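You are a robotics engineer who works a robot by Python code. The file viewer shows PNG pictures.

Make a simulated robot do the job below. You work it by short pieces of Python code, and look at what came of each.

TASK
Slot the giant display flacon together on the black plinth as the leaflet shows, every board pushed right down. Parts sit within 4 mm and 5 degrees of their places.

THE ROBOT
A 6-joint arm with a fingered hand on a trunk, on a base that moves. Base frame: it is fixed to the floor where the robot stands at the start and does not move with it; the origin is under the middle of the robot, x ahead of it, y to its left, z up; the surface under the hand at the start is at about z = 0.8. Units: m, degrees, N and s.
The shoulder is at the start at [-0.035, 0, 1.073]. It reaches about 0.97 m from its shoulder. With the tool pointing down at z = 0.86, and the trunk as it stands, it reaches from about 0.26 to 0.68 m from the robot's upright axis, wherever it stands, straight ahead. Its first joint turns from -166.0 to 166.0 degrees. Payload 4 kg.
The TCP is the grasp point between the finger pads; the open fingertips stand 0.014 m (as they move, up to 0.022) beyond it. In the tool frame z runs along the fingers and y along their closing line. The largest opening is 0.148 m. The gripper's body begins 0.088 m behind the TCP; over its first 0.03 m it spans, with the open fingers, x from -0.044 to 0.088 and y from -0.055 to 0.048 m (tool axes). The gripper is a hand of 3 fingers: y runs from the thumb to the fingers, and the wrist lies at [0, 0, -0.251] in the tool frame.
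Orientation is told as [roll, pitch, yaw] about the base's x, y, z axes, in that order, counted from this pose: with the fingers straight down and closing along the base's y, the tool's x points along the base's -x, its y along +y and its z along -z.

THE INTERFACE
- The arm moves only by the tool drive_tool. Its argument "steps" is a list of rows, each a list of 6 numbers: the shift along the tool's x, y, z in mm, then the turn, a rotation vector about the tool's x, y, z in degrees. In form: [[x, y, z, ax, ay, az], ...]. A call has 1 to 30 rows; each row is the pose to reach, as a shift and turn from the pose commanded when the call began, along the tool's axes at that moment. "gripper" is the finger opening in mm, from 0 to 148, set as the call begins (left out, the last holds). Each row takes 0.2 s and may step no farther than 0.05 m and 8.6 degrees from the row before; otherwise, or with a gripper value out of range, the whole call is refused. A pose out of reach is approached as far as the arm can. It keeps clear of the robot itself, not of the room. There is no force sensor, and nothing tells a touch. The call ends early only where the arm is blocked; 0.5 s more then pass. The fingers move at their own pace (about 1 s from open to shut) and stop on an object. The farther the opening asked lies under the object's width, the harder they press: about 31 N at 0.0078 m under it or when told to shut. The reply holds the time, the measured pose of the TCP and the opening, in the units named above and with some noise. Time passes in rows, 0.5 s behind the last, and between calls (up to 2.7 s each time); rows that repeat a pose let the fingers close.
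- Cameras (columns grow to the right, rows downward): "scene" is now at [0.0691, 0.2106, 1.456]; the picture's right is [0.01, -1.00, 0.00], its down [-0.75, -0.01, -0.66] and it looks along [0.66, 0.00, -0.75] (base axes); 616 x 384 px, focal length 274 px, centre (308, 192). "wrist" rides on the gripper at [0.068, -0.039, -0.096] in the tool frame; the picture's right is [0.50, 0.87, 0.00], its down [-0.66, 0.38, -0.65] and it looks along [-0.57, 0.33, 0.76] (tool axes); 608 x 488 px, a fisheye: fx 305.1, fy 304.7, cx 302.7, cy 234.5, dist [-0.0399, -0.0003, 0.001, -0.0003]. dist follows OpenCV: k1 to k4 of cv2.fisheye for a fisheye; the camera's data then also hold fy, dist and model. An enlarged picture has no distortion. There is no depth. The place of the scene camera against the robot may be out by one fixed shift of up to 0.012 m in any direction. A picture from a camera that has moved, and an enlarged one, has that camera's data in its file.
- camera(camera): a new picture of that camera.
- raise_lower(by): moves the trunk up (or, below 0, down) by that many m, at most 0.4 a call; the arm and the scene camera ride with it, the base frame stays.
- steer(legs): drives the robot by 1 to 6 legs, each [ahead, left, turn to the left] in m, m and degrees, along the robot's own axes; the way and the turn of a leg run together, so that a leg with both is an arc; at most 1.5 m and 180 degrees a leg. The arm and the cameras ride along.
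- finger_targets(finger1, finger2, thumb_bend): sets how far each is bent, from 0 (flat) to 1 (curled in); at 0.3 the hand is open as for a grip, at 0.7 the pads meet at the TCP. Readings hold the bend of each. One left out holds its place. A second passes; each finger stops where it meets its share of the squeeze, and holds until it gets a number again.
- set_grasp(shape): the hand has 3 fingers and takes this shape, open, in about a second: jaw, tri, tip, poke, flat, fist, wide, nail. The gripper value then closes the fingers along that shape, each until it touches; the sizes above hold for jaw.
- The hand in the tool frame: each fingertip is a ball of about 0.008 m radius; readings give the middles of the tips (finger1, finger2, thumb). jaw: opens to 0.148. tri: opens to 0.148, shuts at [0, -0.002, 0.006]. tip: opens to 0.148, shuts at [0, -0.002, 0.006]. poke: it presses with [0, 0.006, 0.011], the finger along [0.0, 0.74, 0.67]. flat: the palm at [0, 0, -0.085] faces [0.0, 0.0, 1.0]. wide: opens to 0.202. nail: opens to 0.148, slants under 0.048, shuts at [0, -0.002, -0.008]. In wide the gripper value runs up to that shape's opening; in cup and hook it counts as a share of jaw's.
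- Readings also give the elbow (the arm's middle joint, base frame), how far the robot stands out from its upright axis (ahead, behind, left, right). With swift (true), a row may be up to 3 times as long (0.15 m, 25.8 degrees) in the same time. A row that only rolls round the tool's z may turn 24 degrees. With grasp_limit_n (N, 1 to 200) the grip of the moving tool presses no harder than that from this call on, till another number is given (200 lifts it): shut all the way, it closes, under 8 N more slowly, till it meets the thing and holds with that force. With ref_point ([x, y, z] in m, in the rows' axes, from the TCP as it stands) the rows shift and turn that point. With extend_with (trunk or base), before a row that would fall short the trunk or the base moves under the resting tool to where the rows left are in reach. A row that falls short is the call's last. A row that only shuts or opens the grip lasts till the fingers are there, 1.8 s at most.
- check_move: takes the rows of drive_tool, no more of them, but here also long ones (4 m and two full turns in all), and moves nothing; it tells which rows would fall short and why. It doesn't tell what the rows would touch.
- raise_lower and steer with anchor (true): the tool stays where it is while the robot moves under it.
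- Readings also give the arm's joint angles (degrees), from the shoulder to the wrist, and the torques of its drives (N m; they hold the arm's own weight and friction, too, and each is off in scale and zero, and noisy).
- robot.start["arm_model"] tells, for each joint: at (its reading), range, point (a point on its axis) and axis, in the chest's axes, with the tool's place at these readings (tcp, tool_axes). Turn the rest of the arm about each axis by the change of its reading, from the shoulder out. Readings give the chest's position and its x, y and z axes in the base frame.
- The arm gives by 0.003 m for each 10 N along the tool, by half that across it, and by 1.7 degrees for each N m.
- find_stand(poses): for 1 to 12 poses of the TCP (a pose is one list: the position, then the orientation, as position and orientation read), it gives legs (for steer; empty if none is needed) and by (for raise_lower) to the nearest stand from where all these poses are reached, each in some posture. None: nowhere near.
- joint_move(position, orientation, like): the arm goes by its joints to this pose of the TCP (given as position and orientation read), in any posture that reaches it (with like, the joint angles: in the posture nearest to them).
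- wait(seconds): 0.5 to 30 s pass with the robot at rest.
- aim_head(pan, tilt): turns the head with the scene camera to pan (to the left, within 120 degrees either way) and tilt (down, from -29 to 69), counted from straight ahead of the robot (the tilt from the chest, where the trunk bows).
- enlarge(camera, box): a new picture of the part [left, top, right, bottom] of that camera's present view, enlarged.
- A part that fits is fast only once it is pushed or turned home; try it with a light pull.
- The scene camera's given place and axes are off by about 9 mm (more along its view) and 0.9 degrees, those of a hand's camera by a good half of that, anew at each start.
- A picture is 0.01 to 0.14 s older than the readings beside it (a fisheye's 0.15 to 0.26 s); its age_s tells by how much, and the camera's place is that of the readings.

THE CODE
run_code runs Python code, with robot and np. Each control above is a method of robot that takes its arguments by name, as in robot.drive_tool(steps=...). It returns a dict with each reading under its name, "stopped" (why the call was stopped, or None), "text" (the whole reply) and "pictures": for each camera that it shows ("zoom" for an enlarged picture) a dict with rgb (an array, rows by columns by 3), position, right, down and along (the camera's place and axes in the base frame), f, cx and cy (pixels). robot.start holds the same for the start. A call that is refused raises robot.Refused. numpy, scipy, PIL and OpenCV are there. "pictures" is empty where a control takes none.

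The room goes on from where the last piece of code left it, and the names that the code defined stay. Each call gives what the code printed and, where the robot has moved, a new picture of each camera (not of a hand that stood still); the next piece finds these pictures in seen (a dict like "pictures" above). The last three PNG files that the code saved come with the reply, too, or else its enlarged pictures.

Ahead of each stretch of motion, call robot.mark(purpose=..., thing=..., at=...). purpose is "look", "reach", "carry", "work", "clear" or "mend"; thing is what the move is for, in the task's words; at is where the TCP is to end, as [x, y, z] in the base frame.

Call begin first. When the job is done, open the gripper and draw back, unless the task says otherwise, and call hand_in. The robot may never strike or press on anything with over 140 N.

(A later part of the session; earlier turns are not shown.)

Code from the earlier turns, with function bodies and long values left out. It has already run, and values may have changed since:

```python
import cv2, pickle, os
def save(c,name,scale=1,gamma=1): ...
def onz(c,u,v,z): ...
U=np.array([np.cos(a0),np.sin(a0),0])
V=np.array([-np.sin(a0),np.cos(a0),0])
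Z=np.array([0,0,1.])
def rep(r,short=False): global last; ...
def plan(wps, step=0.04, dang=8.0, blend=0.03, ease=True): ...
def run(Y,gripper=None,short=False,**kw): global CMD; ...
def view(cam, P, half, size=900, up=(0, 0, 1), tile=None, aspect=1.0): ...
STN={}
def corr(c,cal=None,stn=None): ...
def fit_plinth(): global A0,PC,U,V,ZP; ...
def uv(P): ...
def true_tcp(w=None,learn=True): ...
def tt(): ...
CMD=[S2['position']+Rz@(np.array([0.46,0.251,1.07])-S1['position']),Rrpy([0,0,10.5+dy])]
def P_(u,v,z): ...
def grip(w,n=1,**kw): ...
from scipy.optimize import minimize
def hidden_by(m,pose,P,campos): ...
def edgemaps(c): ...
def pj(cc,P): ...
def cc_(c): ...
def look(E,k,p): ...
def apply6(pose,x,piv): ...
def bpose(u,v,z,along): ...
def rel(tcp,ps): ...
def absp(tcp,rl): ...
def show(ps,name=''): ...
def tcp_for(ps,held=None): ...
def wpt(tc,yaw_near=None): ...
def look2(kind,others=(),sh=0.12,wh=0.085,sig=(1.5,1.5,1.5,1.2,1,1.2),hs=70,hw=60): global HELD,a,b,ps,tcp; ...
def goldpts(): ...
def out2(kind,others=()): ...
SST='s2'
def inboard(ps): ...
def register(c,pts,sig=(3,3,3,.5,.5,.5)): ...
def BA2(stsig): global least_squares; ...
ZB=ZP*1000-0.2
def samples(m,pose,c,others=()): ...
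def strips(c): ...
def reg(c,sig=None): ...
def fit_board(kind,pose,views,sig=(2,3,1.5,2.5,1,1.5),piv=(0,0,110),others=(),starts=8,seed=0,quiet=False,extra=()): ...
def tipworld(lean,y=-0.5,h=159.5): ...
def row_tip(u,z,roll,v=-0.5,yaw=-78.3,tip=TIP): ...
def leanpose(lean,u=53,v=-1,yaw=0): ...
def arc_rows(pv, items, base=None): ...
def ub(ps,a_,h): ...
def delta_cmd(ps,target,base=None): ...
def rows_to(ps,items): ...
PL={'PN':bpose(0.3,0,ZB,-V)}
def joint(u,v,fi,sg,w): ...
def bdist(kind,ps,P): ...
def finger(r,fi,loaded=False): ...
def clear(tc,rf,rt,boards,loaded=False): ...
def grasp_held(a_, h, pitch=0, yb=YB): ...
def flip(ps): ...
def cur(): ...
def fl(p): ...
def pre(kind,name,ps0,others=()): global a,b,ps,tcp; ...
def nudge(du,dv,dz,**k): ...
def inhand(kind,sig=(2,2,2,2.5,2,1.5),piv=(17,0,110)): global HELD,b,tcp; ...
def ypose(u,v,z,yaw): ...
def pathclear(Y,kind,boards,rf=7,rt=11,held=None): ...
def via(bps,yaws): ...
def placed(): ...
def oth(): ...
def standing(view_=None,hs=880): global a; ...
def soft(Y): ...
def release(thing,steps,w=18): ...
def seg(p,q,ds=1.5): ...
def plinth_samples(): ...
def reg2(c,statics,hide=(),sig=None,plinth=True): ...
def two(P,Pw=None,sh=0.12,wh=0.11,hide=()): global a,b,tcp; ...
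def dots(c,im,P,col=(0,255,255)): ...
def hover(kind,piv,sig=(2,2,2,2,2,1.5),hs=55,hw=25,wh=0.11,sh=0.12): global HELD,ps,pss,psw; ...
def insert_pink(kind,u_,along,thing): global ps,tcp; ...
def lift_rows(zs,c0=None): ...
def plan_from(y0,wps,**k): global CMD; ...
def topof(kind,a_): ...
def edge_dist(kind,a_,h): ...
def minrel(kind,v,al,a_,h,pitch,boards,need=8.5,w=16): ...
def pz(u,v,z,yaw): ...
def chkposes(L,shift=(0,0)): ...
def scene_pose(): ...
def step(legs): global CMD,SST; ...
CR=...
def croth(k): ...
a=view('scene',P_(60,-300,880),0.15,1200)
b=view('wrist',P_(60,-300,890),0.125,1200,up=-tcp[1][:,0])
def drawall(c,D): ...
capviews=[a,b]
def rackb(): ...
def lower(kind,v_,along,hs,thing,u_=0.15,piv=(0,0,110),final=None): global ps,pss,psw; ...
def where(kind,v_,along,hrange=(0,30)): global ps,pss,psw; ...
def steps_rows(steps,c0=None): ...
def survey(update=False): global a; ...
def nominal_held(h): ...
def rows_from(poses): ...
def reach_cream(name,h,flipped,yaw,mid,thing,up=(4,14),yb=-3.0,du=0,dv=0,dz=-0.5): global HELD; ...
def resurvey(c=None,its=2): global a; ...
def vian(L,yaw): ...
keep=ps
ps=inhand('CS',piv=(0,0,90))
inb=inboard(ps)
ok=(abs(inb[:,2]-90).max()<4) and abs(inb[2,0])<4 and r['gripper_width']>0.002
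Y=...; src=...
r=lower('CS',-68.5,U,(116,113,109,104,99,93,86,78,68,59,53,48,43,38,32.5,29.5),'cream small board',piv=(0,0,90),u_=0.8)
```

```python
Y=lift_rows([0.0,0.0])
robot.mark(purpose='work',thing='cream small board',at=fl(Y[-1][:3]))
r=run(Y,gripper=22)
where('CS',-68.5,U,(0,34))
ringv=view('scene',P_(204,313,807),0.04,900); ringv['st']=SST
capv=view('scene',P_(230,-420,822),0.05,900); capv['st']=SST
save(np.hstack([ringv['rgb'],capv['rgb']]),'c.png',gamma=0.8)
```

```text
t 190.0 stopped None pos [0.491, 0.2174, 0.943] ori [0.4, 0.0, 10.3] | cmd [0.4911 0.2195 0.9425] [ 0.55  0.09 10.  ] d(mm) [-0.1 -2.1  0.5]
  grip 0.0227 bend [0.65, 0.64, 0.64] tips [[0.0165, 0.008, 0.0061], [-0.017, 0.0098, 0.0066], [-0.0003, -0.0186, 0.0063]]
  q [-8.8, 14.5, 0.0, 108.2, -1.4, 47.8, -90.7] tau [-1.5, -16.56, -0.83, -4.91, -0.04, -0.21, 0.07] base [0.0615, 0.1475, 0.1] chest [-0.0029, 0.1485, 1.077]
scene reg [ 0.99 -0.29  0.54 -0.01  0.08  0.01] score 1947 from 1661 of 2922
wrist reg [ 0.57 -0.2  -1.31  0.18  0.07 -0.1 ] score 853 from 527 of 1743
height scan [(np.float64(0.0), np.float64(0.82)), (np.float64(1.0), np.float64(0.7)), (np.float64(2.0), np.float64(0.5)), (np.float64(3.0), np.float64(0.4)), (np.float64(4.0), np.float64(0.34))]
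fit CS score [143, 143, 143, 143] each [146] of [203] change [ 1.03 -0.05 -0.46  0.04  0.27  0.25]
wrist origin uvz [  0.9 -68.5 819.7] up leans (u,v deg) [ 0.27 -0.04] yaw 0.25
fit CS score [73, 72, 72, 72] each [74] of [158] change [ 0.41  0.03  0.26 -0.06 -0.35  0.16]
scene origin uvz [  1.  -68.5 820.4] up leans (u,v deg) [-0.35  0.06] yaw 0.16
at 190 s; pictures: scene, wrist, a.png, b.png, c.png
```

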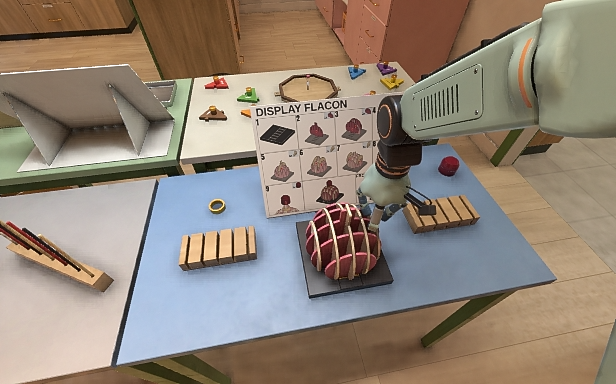

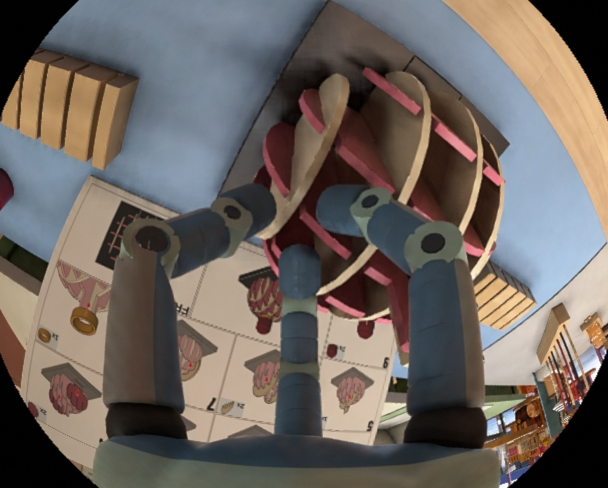

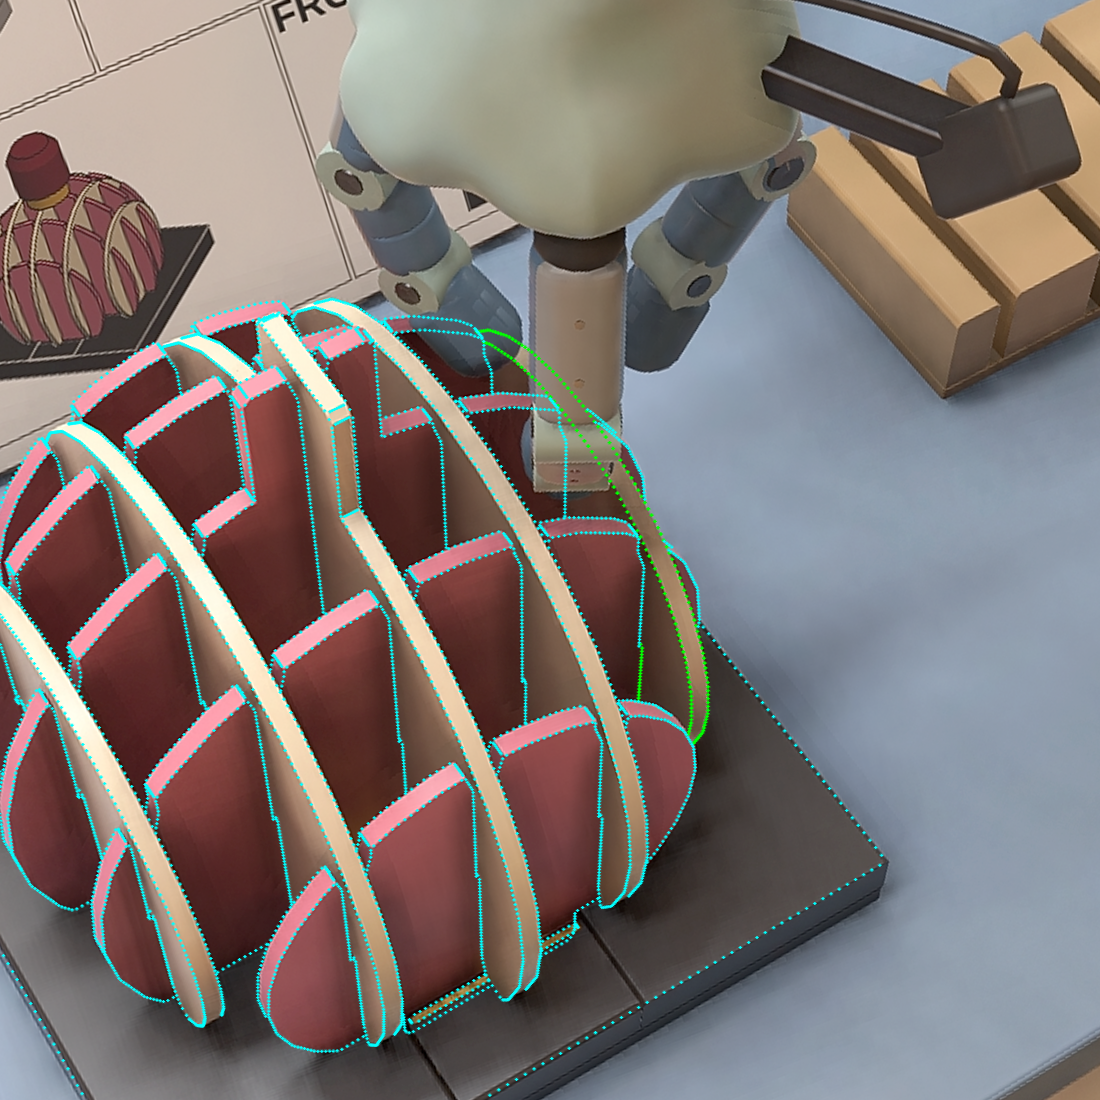

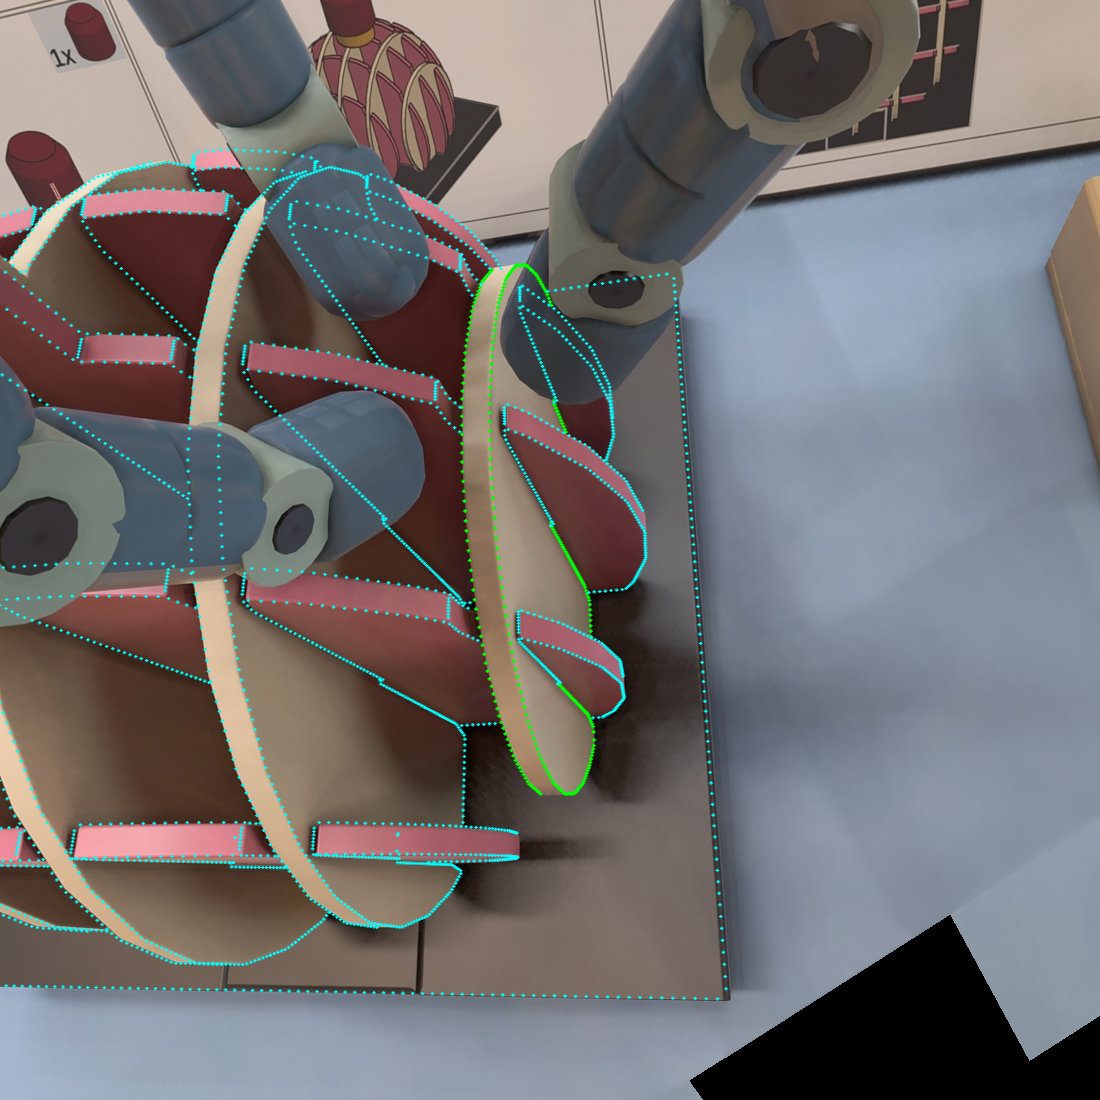

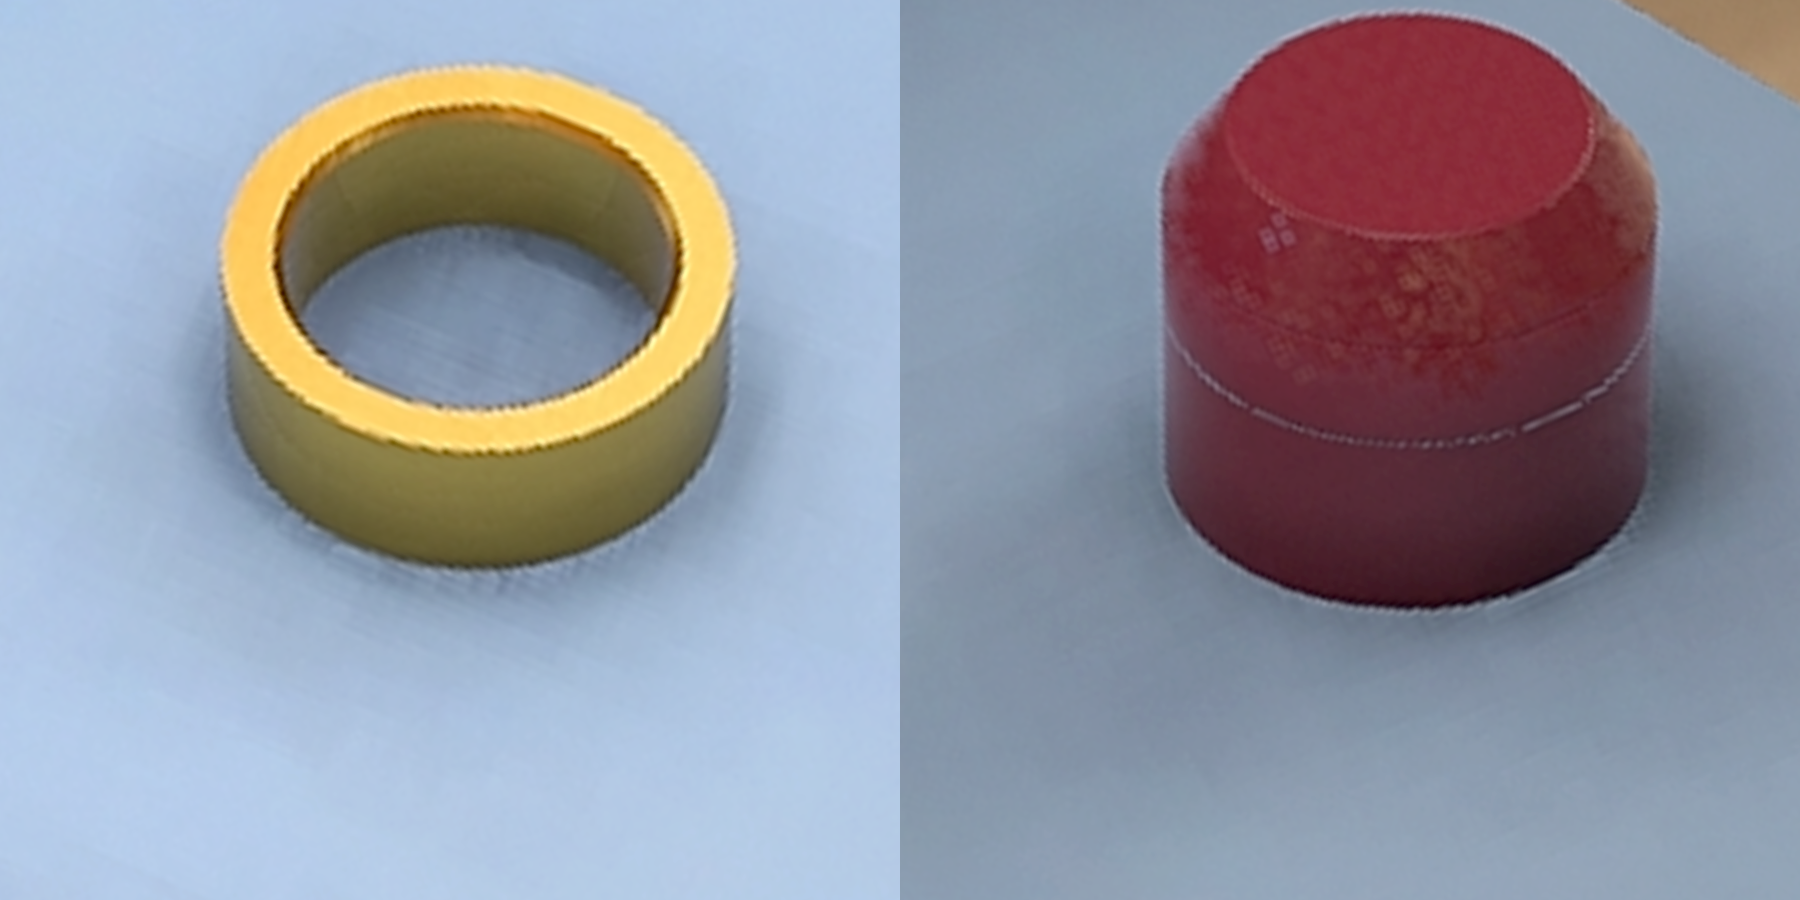

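```python
PL['CSR']=bpose(0.9,-68.5,ZB,U)
Y=steps_rows([(0,-7,-1),(0,-12,-5),(0,-12.3,-9.5),(0,-12.3,-12.5),(0,-12.3,-14.5)]); pathclear(Y,None,placed(),19,19)
robot.mark(purpose='work',thing='cream small board',at=fl(Y[-1][:3]))
r=run(Y)
from matplotlib.path import Path as MPath
```

```text
clearance board/hand/lowest z: [(0, 5, 0), (0, 6, 0), (0, 2, 0), (0, -1, 0), (0, -3, 0)]
t 191.5 stopped None pos [0.4923, 0.2055, 0.9329] ori [0.6, -0.3, 10.2] | cmd [0.4934 0.2074 0.928 ] [ 0.55  0.09 10.  ] d(mm) [-1.1 -1.9  4.9]
  grip 0.0234 bend [0.65, 0.65, 0.64] tips [[0.0165, 0.0085, 0.005], [-0.0169, 0.0083, 0.0047], [-0.0003, -0.0186, 0.0063]]
  q [-7.1, 15.4, 0.0, 108.7, -0.8, 46.0, -92.7] tau [-0.72, -11.36, -1.09, -1.18, -0.19, 0.05, 0.05] base [0.0615, 0.1475, 0.1] chest [-0.0033, 0.1485, 1.0771]
Traceback (most recent call last):
  File "code105", line 6, in <module>
    from matplotlib.path import Path as MPath
ModuleNotFoundError: No module named 'matplotlib'
at 191 s; pictures: scene, wrist
```

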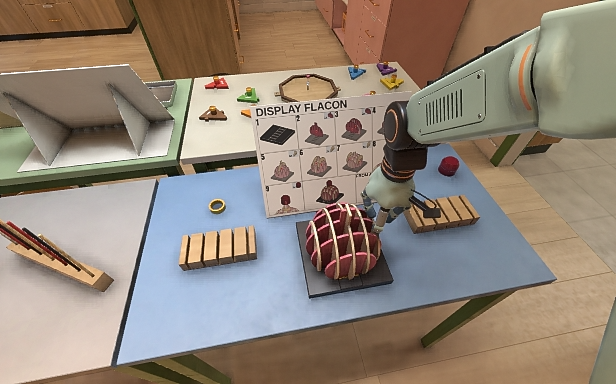

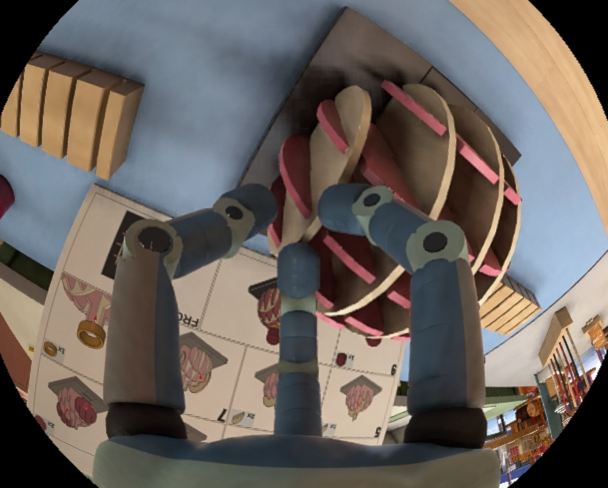

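```python
def prof(kind,d):
    if kind=='ring':
        Ro,Ri,H,c=d; return np.array([(Ri+c,0),(Ro,0),(Ro,H),(Ri+c,H),(Ri,H-c),(Ri,c)]),[1,2,3,4,5]
    Ro,Rt,H,Hs,Hl=d; return np.array([(0,0),(Ro,0),(Ro,Hl),(Ro,Hs),(Rt,H),(0,H)]),[1,2,3,4]
def inpoly(Pg,r,z):
    ins=np.zeros(r.shape,bool)
    for (r0,z0),(r1,z1) in zip(Pg,np.roll(Pg,-1,0)):
        if z0==z1: continue
        ins^=((z0>z)!=(z1>z))&(r<(r1-r0)*(z-z0)/(z1-z0)+r0)
    return ins
def lathe_pts(kind,d,pose,cc,n=120):
    Pg,idx=prof(kind,d); o,R=pose; cl=(cc['position']-o)@R*1000; an=np.arange(n)*2*np.pi/n; er=np.c_[np.cos(an),np.sin(an),0*an]; et=np.c_[-np.sin(an),np.cos(an),0*an]
    Q=[er*Pg[i,0]+Z*Pg[i,1] for i in idx]; Tn=[et]*len(idx)
    D=np.hypot(cl[0],cl[1]); Ro=d[0]; Hc=d[2] if kind=='ring' else d[3]
    for s in(-1,1):
        a_=np.arctan2(cl[1],cl[0])+s*np.arccos(min(1,Ro/D)); zz=np.linspace(.5,Hc-.5,14 if kind=='ring' else 28)
        Q.append(np.c_[np.full_like(zz,Ro*np.cos(a_)),np.full_like(zz,Ro*np.sin(a_)),zz]); Tn.append(np.tile(Z,(len(zz),1)))
    return np.vstack(Q),np.vstack(Tn)
def lathe_vis(kind,d,pose,cc,Q,others=()):
    Pg,_=prof(kind,d); o,R=pose; cl=(cc['position']-o)@R*1000; dv=cl-Q; dv/=np.linalg.norm(dv,axis=1)[:,None]; vis=np.ones(len(Q),bool)
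    for s in np.arange(.7,75,.7):
        X=Q+dv*s; r=np.hypot(X[:,0],X[:,1]); vis&=~(inpoly(Pg,r+.1,X[:,2])&inpoly(Pg,np.abs(r-.1),X[:,2]))
    for mo,po in others: vis&=~hidden_by(mo,po,o+Q@R.T/1000,cc['position'])
    return vis
def fit_lathe(kind,d,pose,views,sig=(2,2,.3,.1,.1),dsig=None,others=(),piv=(0,0,0),starts=5,quiet=False,mask=None):
    d=np.array(d,float); dsig=np.zeros(len(d)) if dsig is None else np.array(dsig,float); sg=np.r_[sig,dsig]; cs=[cc_(c) for c in views]; Es=[edgemaps(c) for c in views]; rng=np.random.default_rng(0)
    def un(z): x=z*sg; return d+x[5:],apply6(pose,np.r_[x[:5],0],piv)
    def setup(z):
        dd,ps=un(z); D=[]
        for i,c in enumerate(cs):
            Q,Tn=lathe_pts(kind,dd,ps,c); vis=lathe_vis(kind,dd,ps,c,Q,others); P=ps[0]+Q@ps[1].T/1000; p=pj(c,P); e=pj(c,P+Tn@ps[1].T*1e-3)-p
            if mask is not None and mask[i] is not None: vis&=mask[i](p)
            D.append((vis,(np.round((np.arctan2(e[:,1],e[:,0])+np.pi/2)/(np.pi/18)).astype(int)%18)[vis]))
        return D
    def cost(z,D,s_):
        dd,ps=un(z); t=0
        for c,E,(vis,k) in zip(cs,Es,D):
            Q,_=lathe_pts(kind,dd,ps,c); t+=np.minimum(look(E[s_],k,pj(c,ps[0]+Q[vis]@ps[1].T/1000)),1).sum()
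        return -t+z@z
    opt=lambda z,D,s_: minimize(cost,z,args=(D,s_),method='BFGS',options=dict(eps=.005,maxiter=40)).x
    n=len(sg); D=setup(np.zeros(n)); Zs=np.vstack([np.zeros(n),rng.normal(size=(800,n))*np.r_[np.ones(5),.3*np.ones(n-5)]]); sc=[cost(z,D,9) for z in Zs]
    cand=[opt(opt(z,D,9),D,4) for z in Zs[np.argsort(sc)[:starts]]]+[opt(Zs[0],D,4)]; cand.sort(key=lambda z:cost(z,D,4)); D=setup(cand[0])
    best=sorted([(cost(z,D,1.5),tuple(z)) for z in [opt(z,D,1.5) for z in cand[:3]]]); dd,ps=un(np.array(best[0][1]))
    if not quiet: print(kind,'score',[round(-b_[0]) for b_ in best],'of',sum(v.sum() for v,_ in D),'dims',np.round(dd,2),'origin',uv(ps[0]),'lean u,v',np.round(np.degrees([ps[1][:,2]@U,ps[1][:,2]@V]),2))
    return dd,ps
def draw_lathe(c,kind,d,ps,others=(),im=None):
    im=(255*(c['rgb']/255.)**.8).astype(np.uint8) if im is None else im; cc=cc_(c); Q,_=lathe_pts(kind,d,ps,cc); Q=Q[lathe_vis(kind,d,ps,cc,Q,others)]
    for p in pj(cc,ps[0]+Q@ps[1].T/1000):
        if np.all(np.abs(p)<5000): cv2.circle(im,(int((p[0]-.5)*16),int((p[1]-.5)*16)),26,(0,255,0),-1,cv2.LINE_AA,4)
    return im
print(uv(onz(corr(ringv),479,258,0.815)),uv(onz(corr(capv),510,125,0.848)))
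p=onz(corr(ringv),479,258,0.815); DR,RING=fit_lathe('ring',(23,17,15,1),bpose(*uv(p)[:2],800,U),[ringv],sig=(1,1,.2,.05,.05),dsig=(.7,.7,1,.4))
p=onz(corr(capv),510,125,0.848); capv2=view('scene',P_(236,-425,825),0.06,800); capv2['st']=SST
DC,CAP=fit_lathe('cap',(27,20,48,40,27),bpose(*uv(p)[:2],800,U),[capv2,capviews[1]],sig=(2,2,.2,.05,.05),dsig=(1,1,2,2,2))
save(draw_lathe(ringv,'ring',DR,RING),'a.png'); save(draw_lathe(capv2,'cap',DC,CAP),'b.png'); save(draw_lathe(capviews[1],'cap',DC,CAP)[:400,800:],'c.png',2)
```

```text
[201.5 312.7 815. ] [ 226.5 -416.2  848. ]
ring score [250, 250, 249] of 498 dims [21.95 17.05 15.74  0.42] origin [201.  312.6 800. ] lean u,v [-0.03  0.  ]
cap score [244, 244, 244] of 771 dims [26.79 19.65 44.94 35.03 22.33] origin [ 230.  -419.9  799.7] lean u,v [ 0. -0.]
at 191 s; pictures: a.png, b.png, c.png
```

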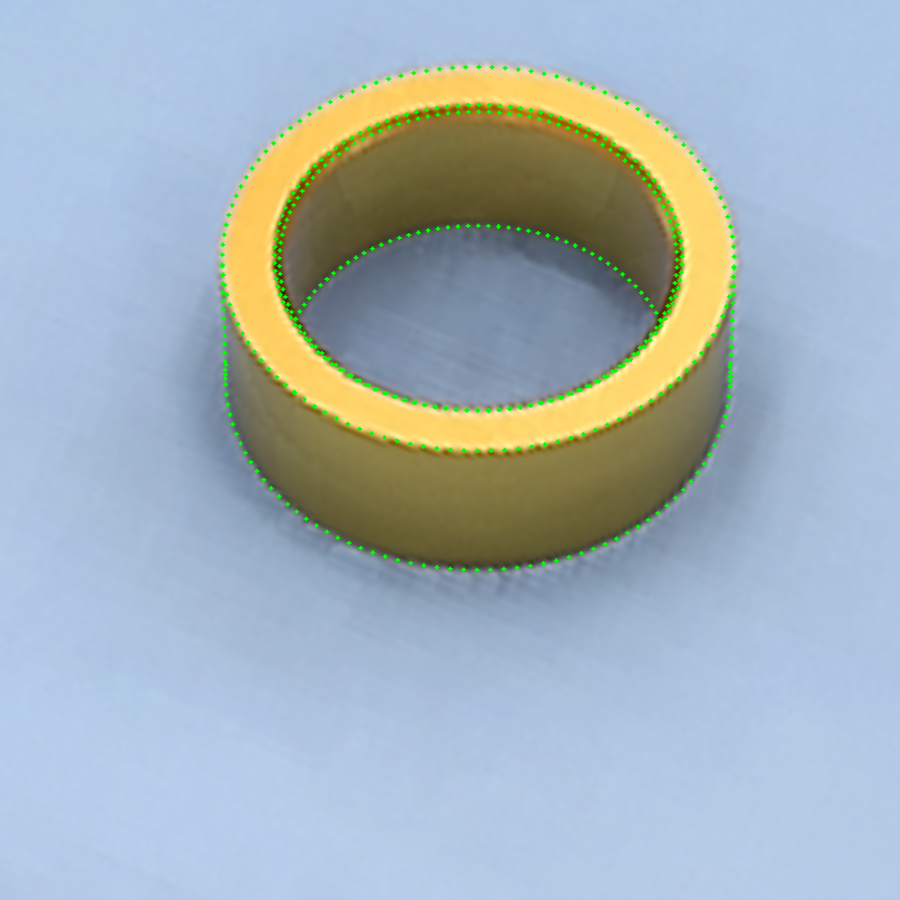

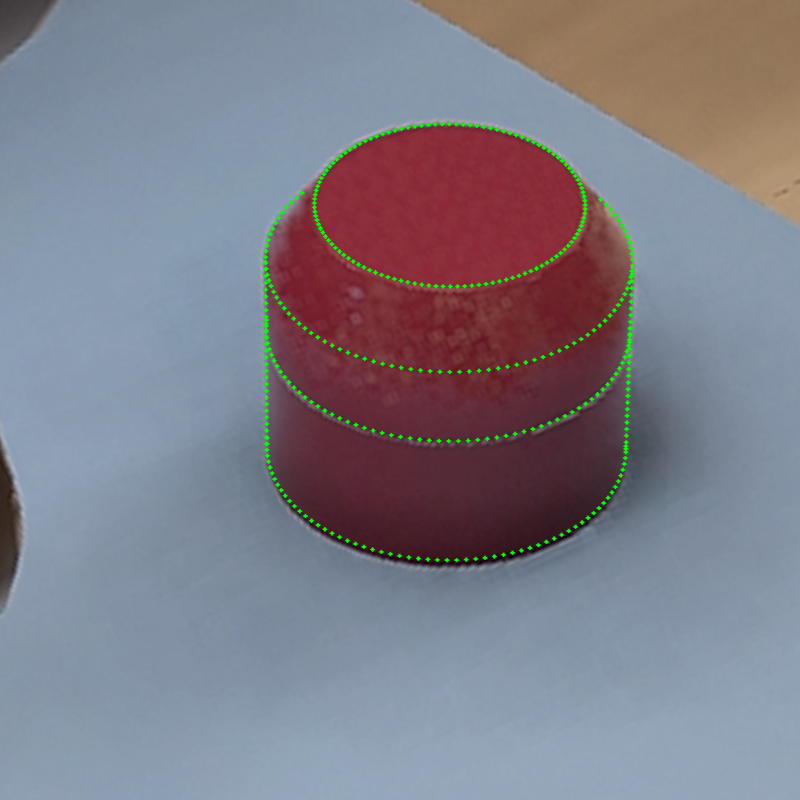

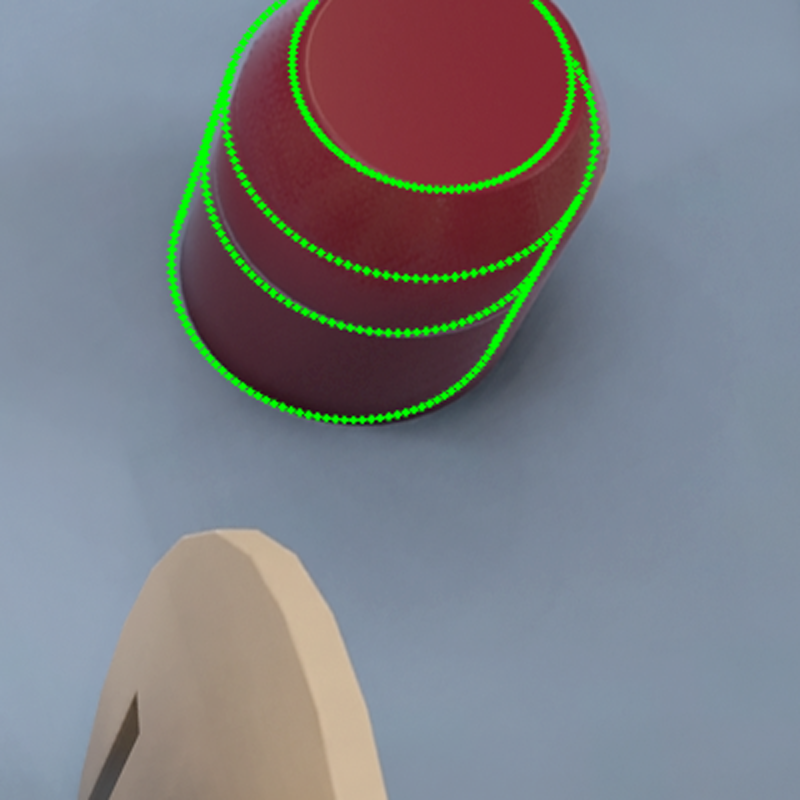

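```python
base0=np.array([0.0615,0.1475,0]); print('axis now',uv(base0))
for ax in((-420,125),(-415,110)):
    sh=(P_(*ax,0)-base0)[:2]; print(ax,np.round(sh,3))
    chkposes([(20,200,1040,A0+40),(201,313,900,A0+40),(201,313,816,A0+40),(201,313,900,A0+40),(80,250,1020,A0+40),(0,0,1020,A0+40)],sh)
    chkposes([(20,200,1040,A0+40),(221,320,816,A0+40)],sh)
for ax in((-420,-300),(-415,-270)):
    sh=(P_(*ax,0)-base0)[:2]; print(ax,np.round(sh,3))
    chkposes([(20,-200,1040,A0+40),(230,-420,920,A0+40),(230,-420,832,A0+40),(230,-420,900,A0+40),(80,-300,1020,A0+40),(0,0,1040,A0+40)],sh)
    chkposes([(20,-200,1040,A0+40),(245,-423,832,A0+40)],sh)
```

```text
axis now [-434.5  -55.9    0. ]
(-420, 125) [-0.019  0.18 ]
every row is in reach
fingertips at the last pose, as now bent (base frame): [[0.479, 0.094, 1.016], [0.5, 0.119, 1.016], [0.511, 0.089, 1.015]]
every row is in reach
fingertips at the last pose, as now bent (base frame): [[0.637, 0.45, 0.812], [0.657, 0.474, 0.812], [0.668, 0.444, 0.811]]
(-415, 110) [-0.011  0.167]
every row is in reach
fingertips at the last pose, as now bent (base frame): [[0.472, 0.108, 1.016], [0.492, 0.133, 1.016], [0.503, 0.103, 1.015]]
every row is in reach
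fingertips at the last pose, as now bent (base frame): [[0.629, 0.463, 0.812], [0.649, 0.488, 0.811], [0.661, 0.458, 0.811]]
(-420, -300) [ 0.059 -0.237]
every row is in reach
fingertips at the last pose, as now bent (base frame): [[0.4, 0.512, 1.036], [0.42, 0.537, 1.036], [0.432, 0.506, 1.035]]
every row is in reach
fingertips at the last pose, as now bent (base frame): [[0.719, 0.142, 0.828], [0.74, 0.166, 0.828], [0.751, 0.136, 0.827]]
(-415, -270) [ 0.059 -0.207]
every row is in reach
fingertips at the last pose, as now bent (base frame): [[0.401, 0.481, 1.036], [0.421, 0.506, 1.036], [0.433, 0.476, 1.035]]
every row is in reach
fingertips at the last pose, as now bent (base frame): [[0.72, 0.111, 0.828], [0.74, 0.136, 0.828], [0.752, 0.106, 0.827]]
at 191 s; pictures: scene, wrist
```

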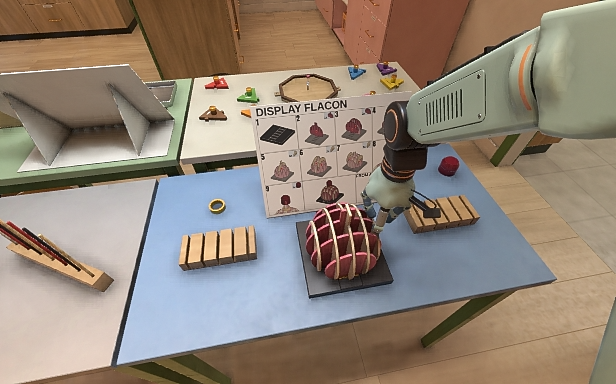

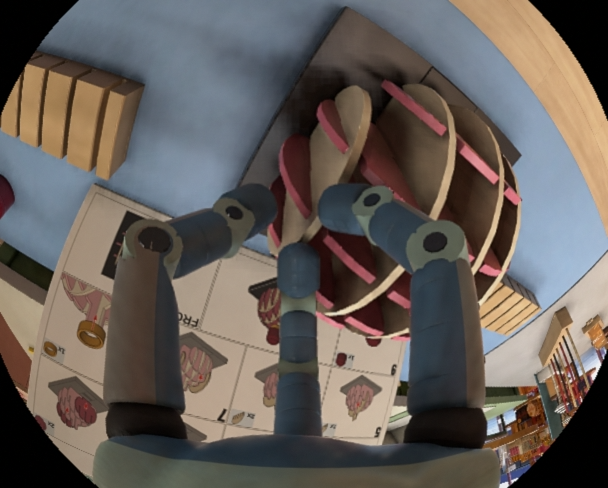

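```python
Y0=lift_rows([8,22])
Y=np.vstack([Y0,plan_from(Y0[-1],[(P_(0,-80,995),np.array([0,0,A0+5])),(P_(5,-40,1032),np.array([0,0,A0+15])),(P_(25,60,1032),np.array([0,0,A0+40]))],blend=0.03,ease=True)])
pathclear(Y,None,placed(),19,19)
robot.mark(purpose='clear',thing='cream small board',at=fl(Y[2][:3]))
robot.mark(purpose='reach',thing='gold ring',at=fl(P_(201,312.6,817)))
r=run(Y,short=True)
if not r['stopped']:
    r=step([[-0.019,0.18,0.0]]); tcp=tt()
    a=view('scene',P_(0,0,885),0.135,1100); a['st']=SST; STN[SST]=STN['s3'].copy()*0.5
    reg2(a,placed(),sig=(1,1,1,.08,.08,.08)); STN[SST]=STN[a['st']].copy(); sa=a
    save(dots(a,(255*(a['rgb']/255.)**.8).astype(np.uint8),a['regP']),'a.png')
    ringv=view('scene',P_(201,312.6,807),0.045,800); ringv['st']=SST
    rw=view('wrist',P_(201,312.6,807),0.045,700); rw['st']=None
    fit_lathe('ring',DR,RING,[ringv],sig=(1.5,1.5,.2,.05,.05),dsig=(.2,.2,.3,.2)); fit_lathe('ring',DR,RING,[rw],sig=(2,2,.2,.05,.05))
    save(rw,'b.png',gamma=.8)
```

```text
clearance board/hand/lowest z: [(0, -1, 0), (0, 8, 0), (0, 17, 0), (0, 33, 0), (0, 32, 0), (0, 32, 0), (0, 34, 0), (0, 35, 0), (0, 46, 0)]
t 193.8 stopped None pos [0.4895, 0.345, 1.032] ori [0.0, -0.1, 50.7] | cmd [0.4917 0.3461 1.032 ] [ 0.    0.   50.62] d(mm) [-2.2 -1.1  0. ]
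camera moved [-0.0195  0.1824 -0.0002] turn 0.1
t 195.8 stopped None pos [0.4697, 0.526, 1.0333] ori [0.0, -0.1, 50.7] | cmd [0.4723 0.5291 1.0318] [ 0.    0.   50.72] d(mm) [-2.6 -3.1  1.5]
  grip 0.0221 bend [0.64, 0.64, 0.64] tips [[0.0161, 0.0103, 0.0055], [-0.0168, 0.0089, 0.0055], [-0.0003, -0.0186, 0.0063]]
  q [-25.0, 13.4, 0.0, 94.3, -4.5, 63.5, -114.1] tau [-1.65, -16.74, -0.83, -5.78, -0.12, -0.2, 0.01] base [0.0438, 0.3284, 0.1] chest [-0.0216, 0.3307, 1.0775]
true tcp uvz [  38.7  241.3 1034.3] rpy [-0.04 -0.11 50.75] | minus cmd (u,v,z mm) [-0.9 -2.2  2.5] [ 0.06 -0.1   0.03]
scene reg [ 0.97  0.35  0.21 -0.02  0.05 -0.05] score 2314 from 2231 of 3263
ring score [282, 282, 282] of 498 dims [21.97 16.98 15.79  0.46] origin [201.4 312.5 800.1] lean u,v [-0.05  0.01]
ring score [266, 266, 266] of 498 dims [21.95 17.05 15.74  0.42] origin [204.3 315.8 800.3] lean u,v [-0.07  0.  ]
at 196 s; pictures: scene, wrist, a.png, b.png
```

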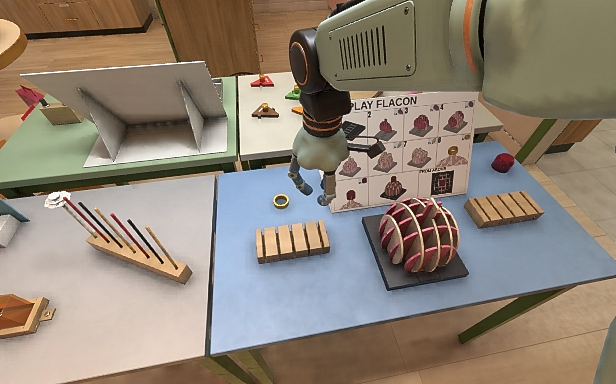

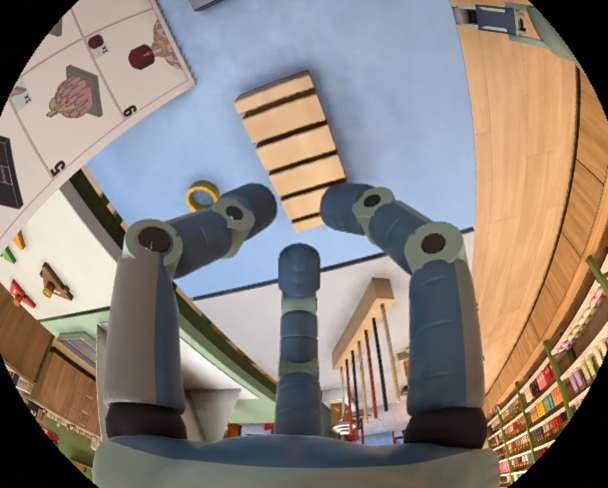

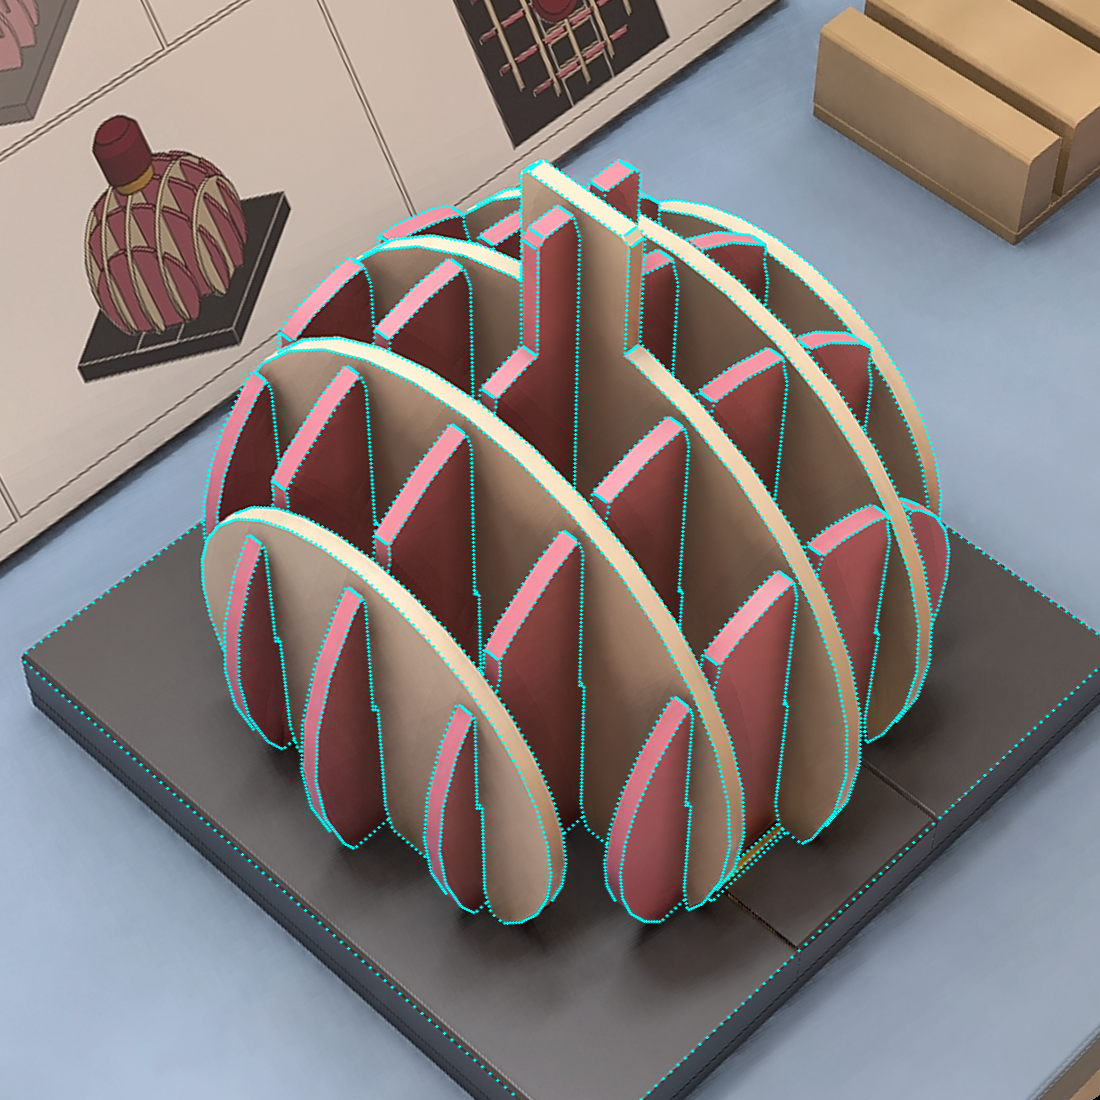

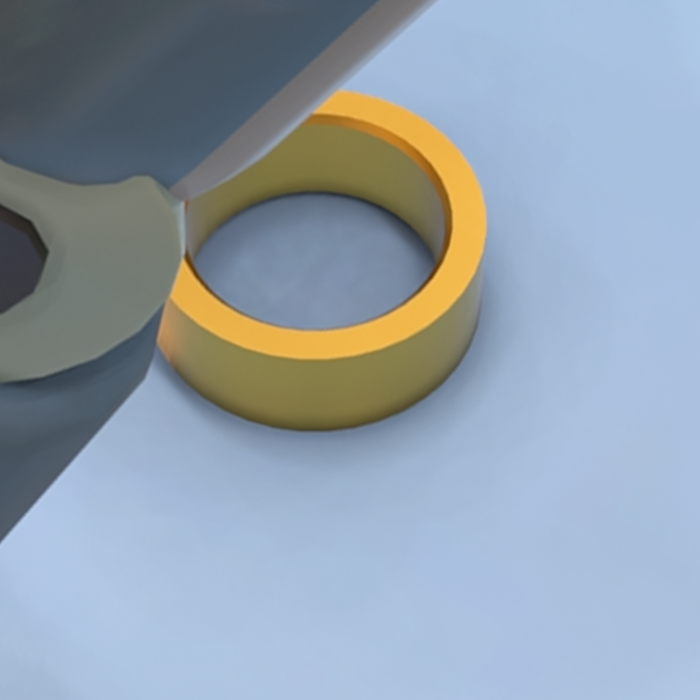

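```python
RING=bpose(201.3,312.5,800,U); e=np.array([0,0,A0+40]); p=P_(202.5,313.6,817.0)
Y=np.vstack([plan([(p+0.085*Z-0.01*U,e),(p+0.03*Z,e)],blend=0.05)[:-1],[np.r_[p+z*Z/1000,e] for z in(24,11,3,0)]])
print(np.round([uv(y[:3]) for y in Y]))
robot.mark(purpose='reach',thing='gold ring',at=fl(p))
r=run(Y,gripper=68)
def ringlook(kind,d,ps0,hs=0.05,hw=0.06,sig=(2,2,1,.1,.1),others=(),zc=8):
    global a,b,tcp
    tcp=true_tcp(learn=False); c=ps0[0]+zc*Z/1000
    a=view('scene',c,hs,800); a['st']=SST; b=view('wrist',c,hw,900); b['st']=None
    _,pw=fit_lathe(kind,d,ps0,[b],sig=sig,others=others,piv=(0,0,zc)); _,p2=fit_lathe(kind,d,ps0,[a],sig=(sig[0],sig[1],.3,sig[3],sig[4]),others=others,piv=(0,0,zc))
    print('tcp',uv(tcp[0]),'cmd',uv(CMD[0]),'thing in tool',np.round(rel(tcp,pw)[0]*1000,1))
    save(draw_lathe(a,kind,d,p2,others),'a.png'); save(draw_lathe(b,kind,d,pw,others),'b.png'); return pw,p2
DR=np.array([22,16.9,15.9,0.8])
pw,p2=ringlook('ring',DR,RING)
```

```text
[[  55.  250. 1019.]
 [  82.  263.  996.]
 [ 109.  275.  973.]
 [ 136.  288.  950.]
 [ 164.  300.  926.]
 [ 188.  311.  899.]
 [ 200.  314.  864.]
 [ 202.  314.  841.]
 [ 202.  314.  828.]
 [ 202.  314.  820.]
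 [ 202.  314.  817.]]
t 198.5 stopped None pos [0.6185, 0.6247, 0.8172] ori [0.1, -0.1, 50.7] | cmd [0.6194 0.6281 0.817 ] [ 0.    0.   50.62] d(mm) [-0.9 -3.4  0.2]
  grip 0.0666 bend [0.52, 0.52, 0.52] tips [[0.0361, 0.0208, 0.0061], [-0.0355, 0.021, 0.0063], [0.0006, -0.0425, 0.0058]]
  q [-26.2, 56.1, 0.0, 53.1, -4.7, 62.1, -112.7] tau [-3.33, -26.41, -0.63, -5.54, -0.05, -0.28, 0.07] base [0.0449, 0.3297, -0.0] chest [-0.022, 0.329, 1.0772]
ring score [389, 389, 389] of 497 dims [22.  16.9 15.9  0.8] origin [202.  311.5 798.8] lean u,v [-0.03  0.03]
ring score [137, 137, 137] of 498 dims [22.  16.9 15.9  0.8] origin [201.5 312.5 800. ] lean u,v [0.03 0.03]
tcp [200.8 309.  817.7] cmd [202.5 313.6 817. ] thing in tool [-2.5  1.1 18.9]
at 198 s; pictures: scene, wrist, a.png, b.png
```

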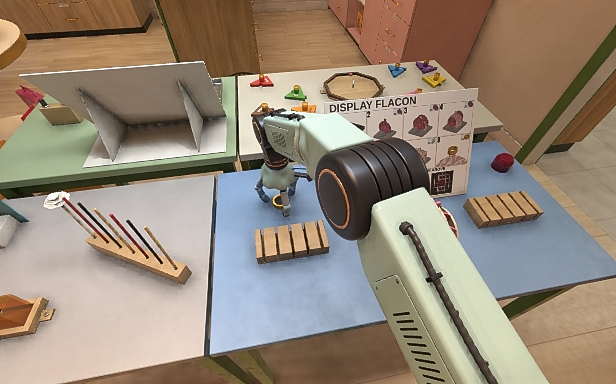

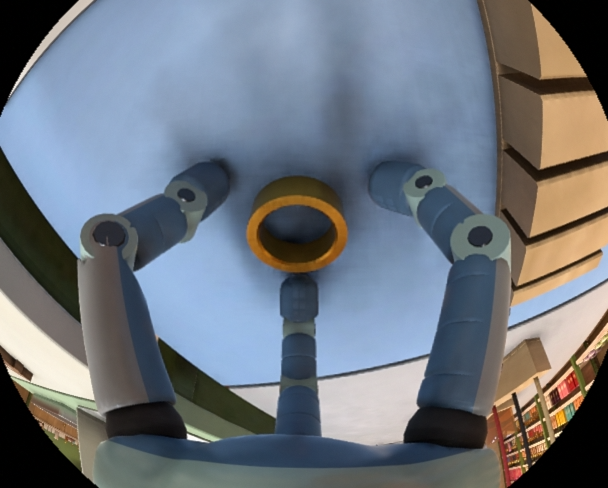

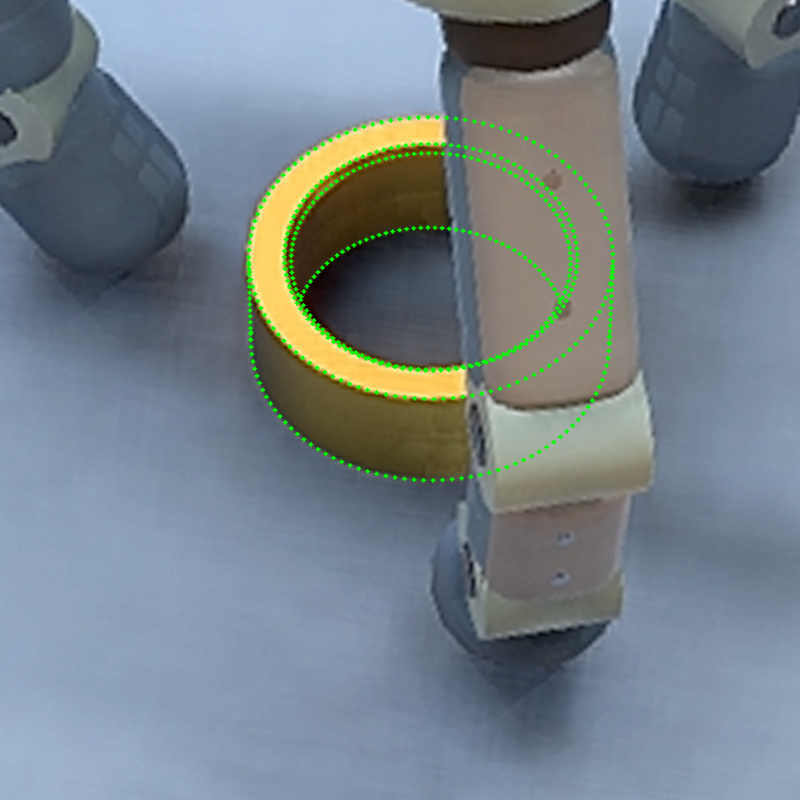

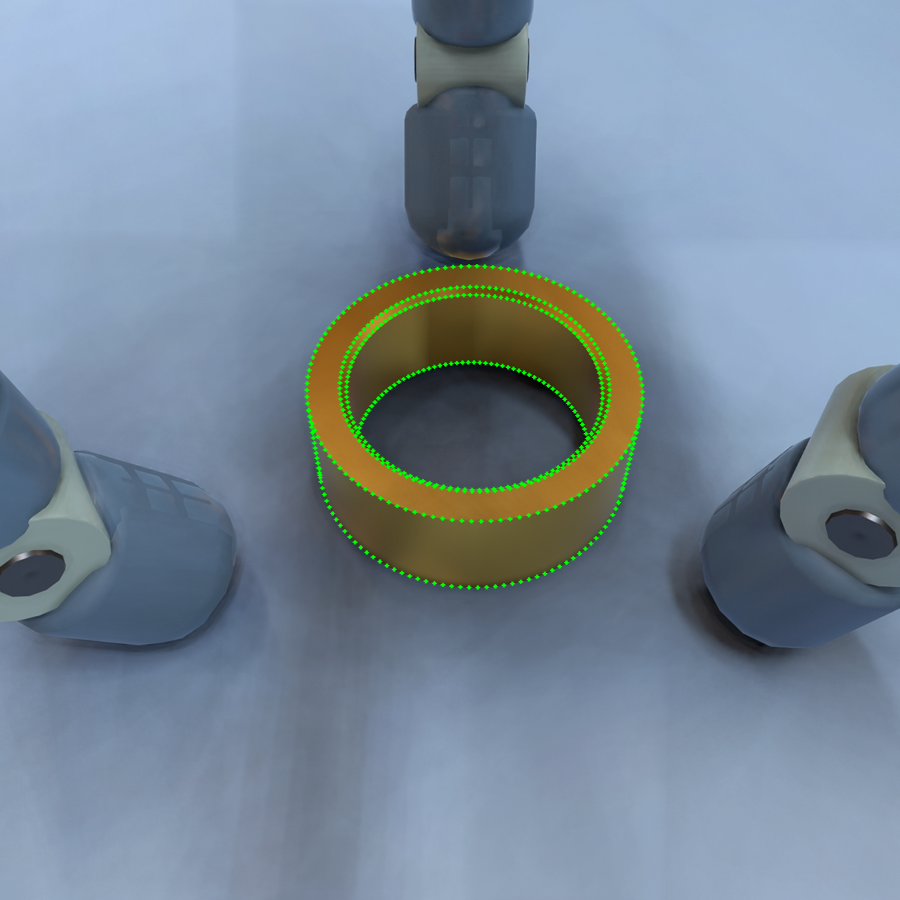

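```python
nudge(1.0,2.6,-1.8)
r=grip(0,grasp_limit_n=14)
pw,p2=ringlook('ring',DR,pw,sig=(2,2,1.5,1.5,1.5))
```

```text
t 198.9 stopped None pos [0.6199, 0.6269, 0.8168] ori [0.1, -0.2, 50.7] | cmd [0.62   0.6308 0.8152] [ 0.    0.   50.62] d(mm) [-0.1 -3.9  1.6]
t 200.4 stopped None pos [0.619, 0.6271, 0.8157] ori [0.1, -0.2, 50.7] | cmd [0.62   0.6308 0.8152] [ 0.    0.   50.62] d(mm) [-1.  -3.7  0.5]
  grip 0.0378 bend [0.6, 0.59, 0.6] tips [[0.0224, 0.0131, 0.0062], [-0.0245, 0.0143, 0.0062], [-0.0002, -0.0258, 0.0052]]
  q [-26.3, 56.8, 0.0, 52.2, -4.7, 62.4, -112.6] tau [-3.27, -25.85, -0.59, -5.61, -0.09, -0.21, 0.05] base [0.0449, 0.3297, -0.0] chest [-0.0219, 0.329, 1.0772]
ring score [357, 357, 357] of 497 dims [22.  16.9 15.9  0.8] origin [201.6 314.7 799.4] lean u,v [0.06 0.32]
ring score [129, 128, 128] of 499 dims [22.  16.9 15.9  0.8] origin [203.3 315.1 799. ] lean u,v [0.82 0.97]
tcp [201.7 312.5 816.4] cmd [203.5 316.2 815.2] thing in tool [-1.2  1.7 17. ]
at 200 s; pictures: scene, wrist, a.png, b.png
```

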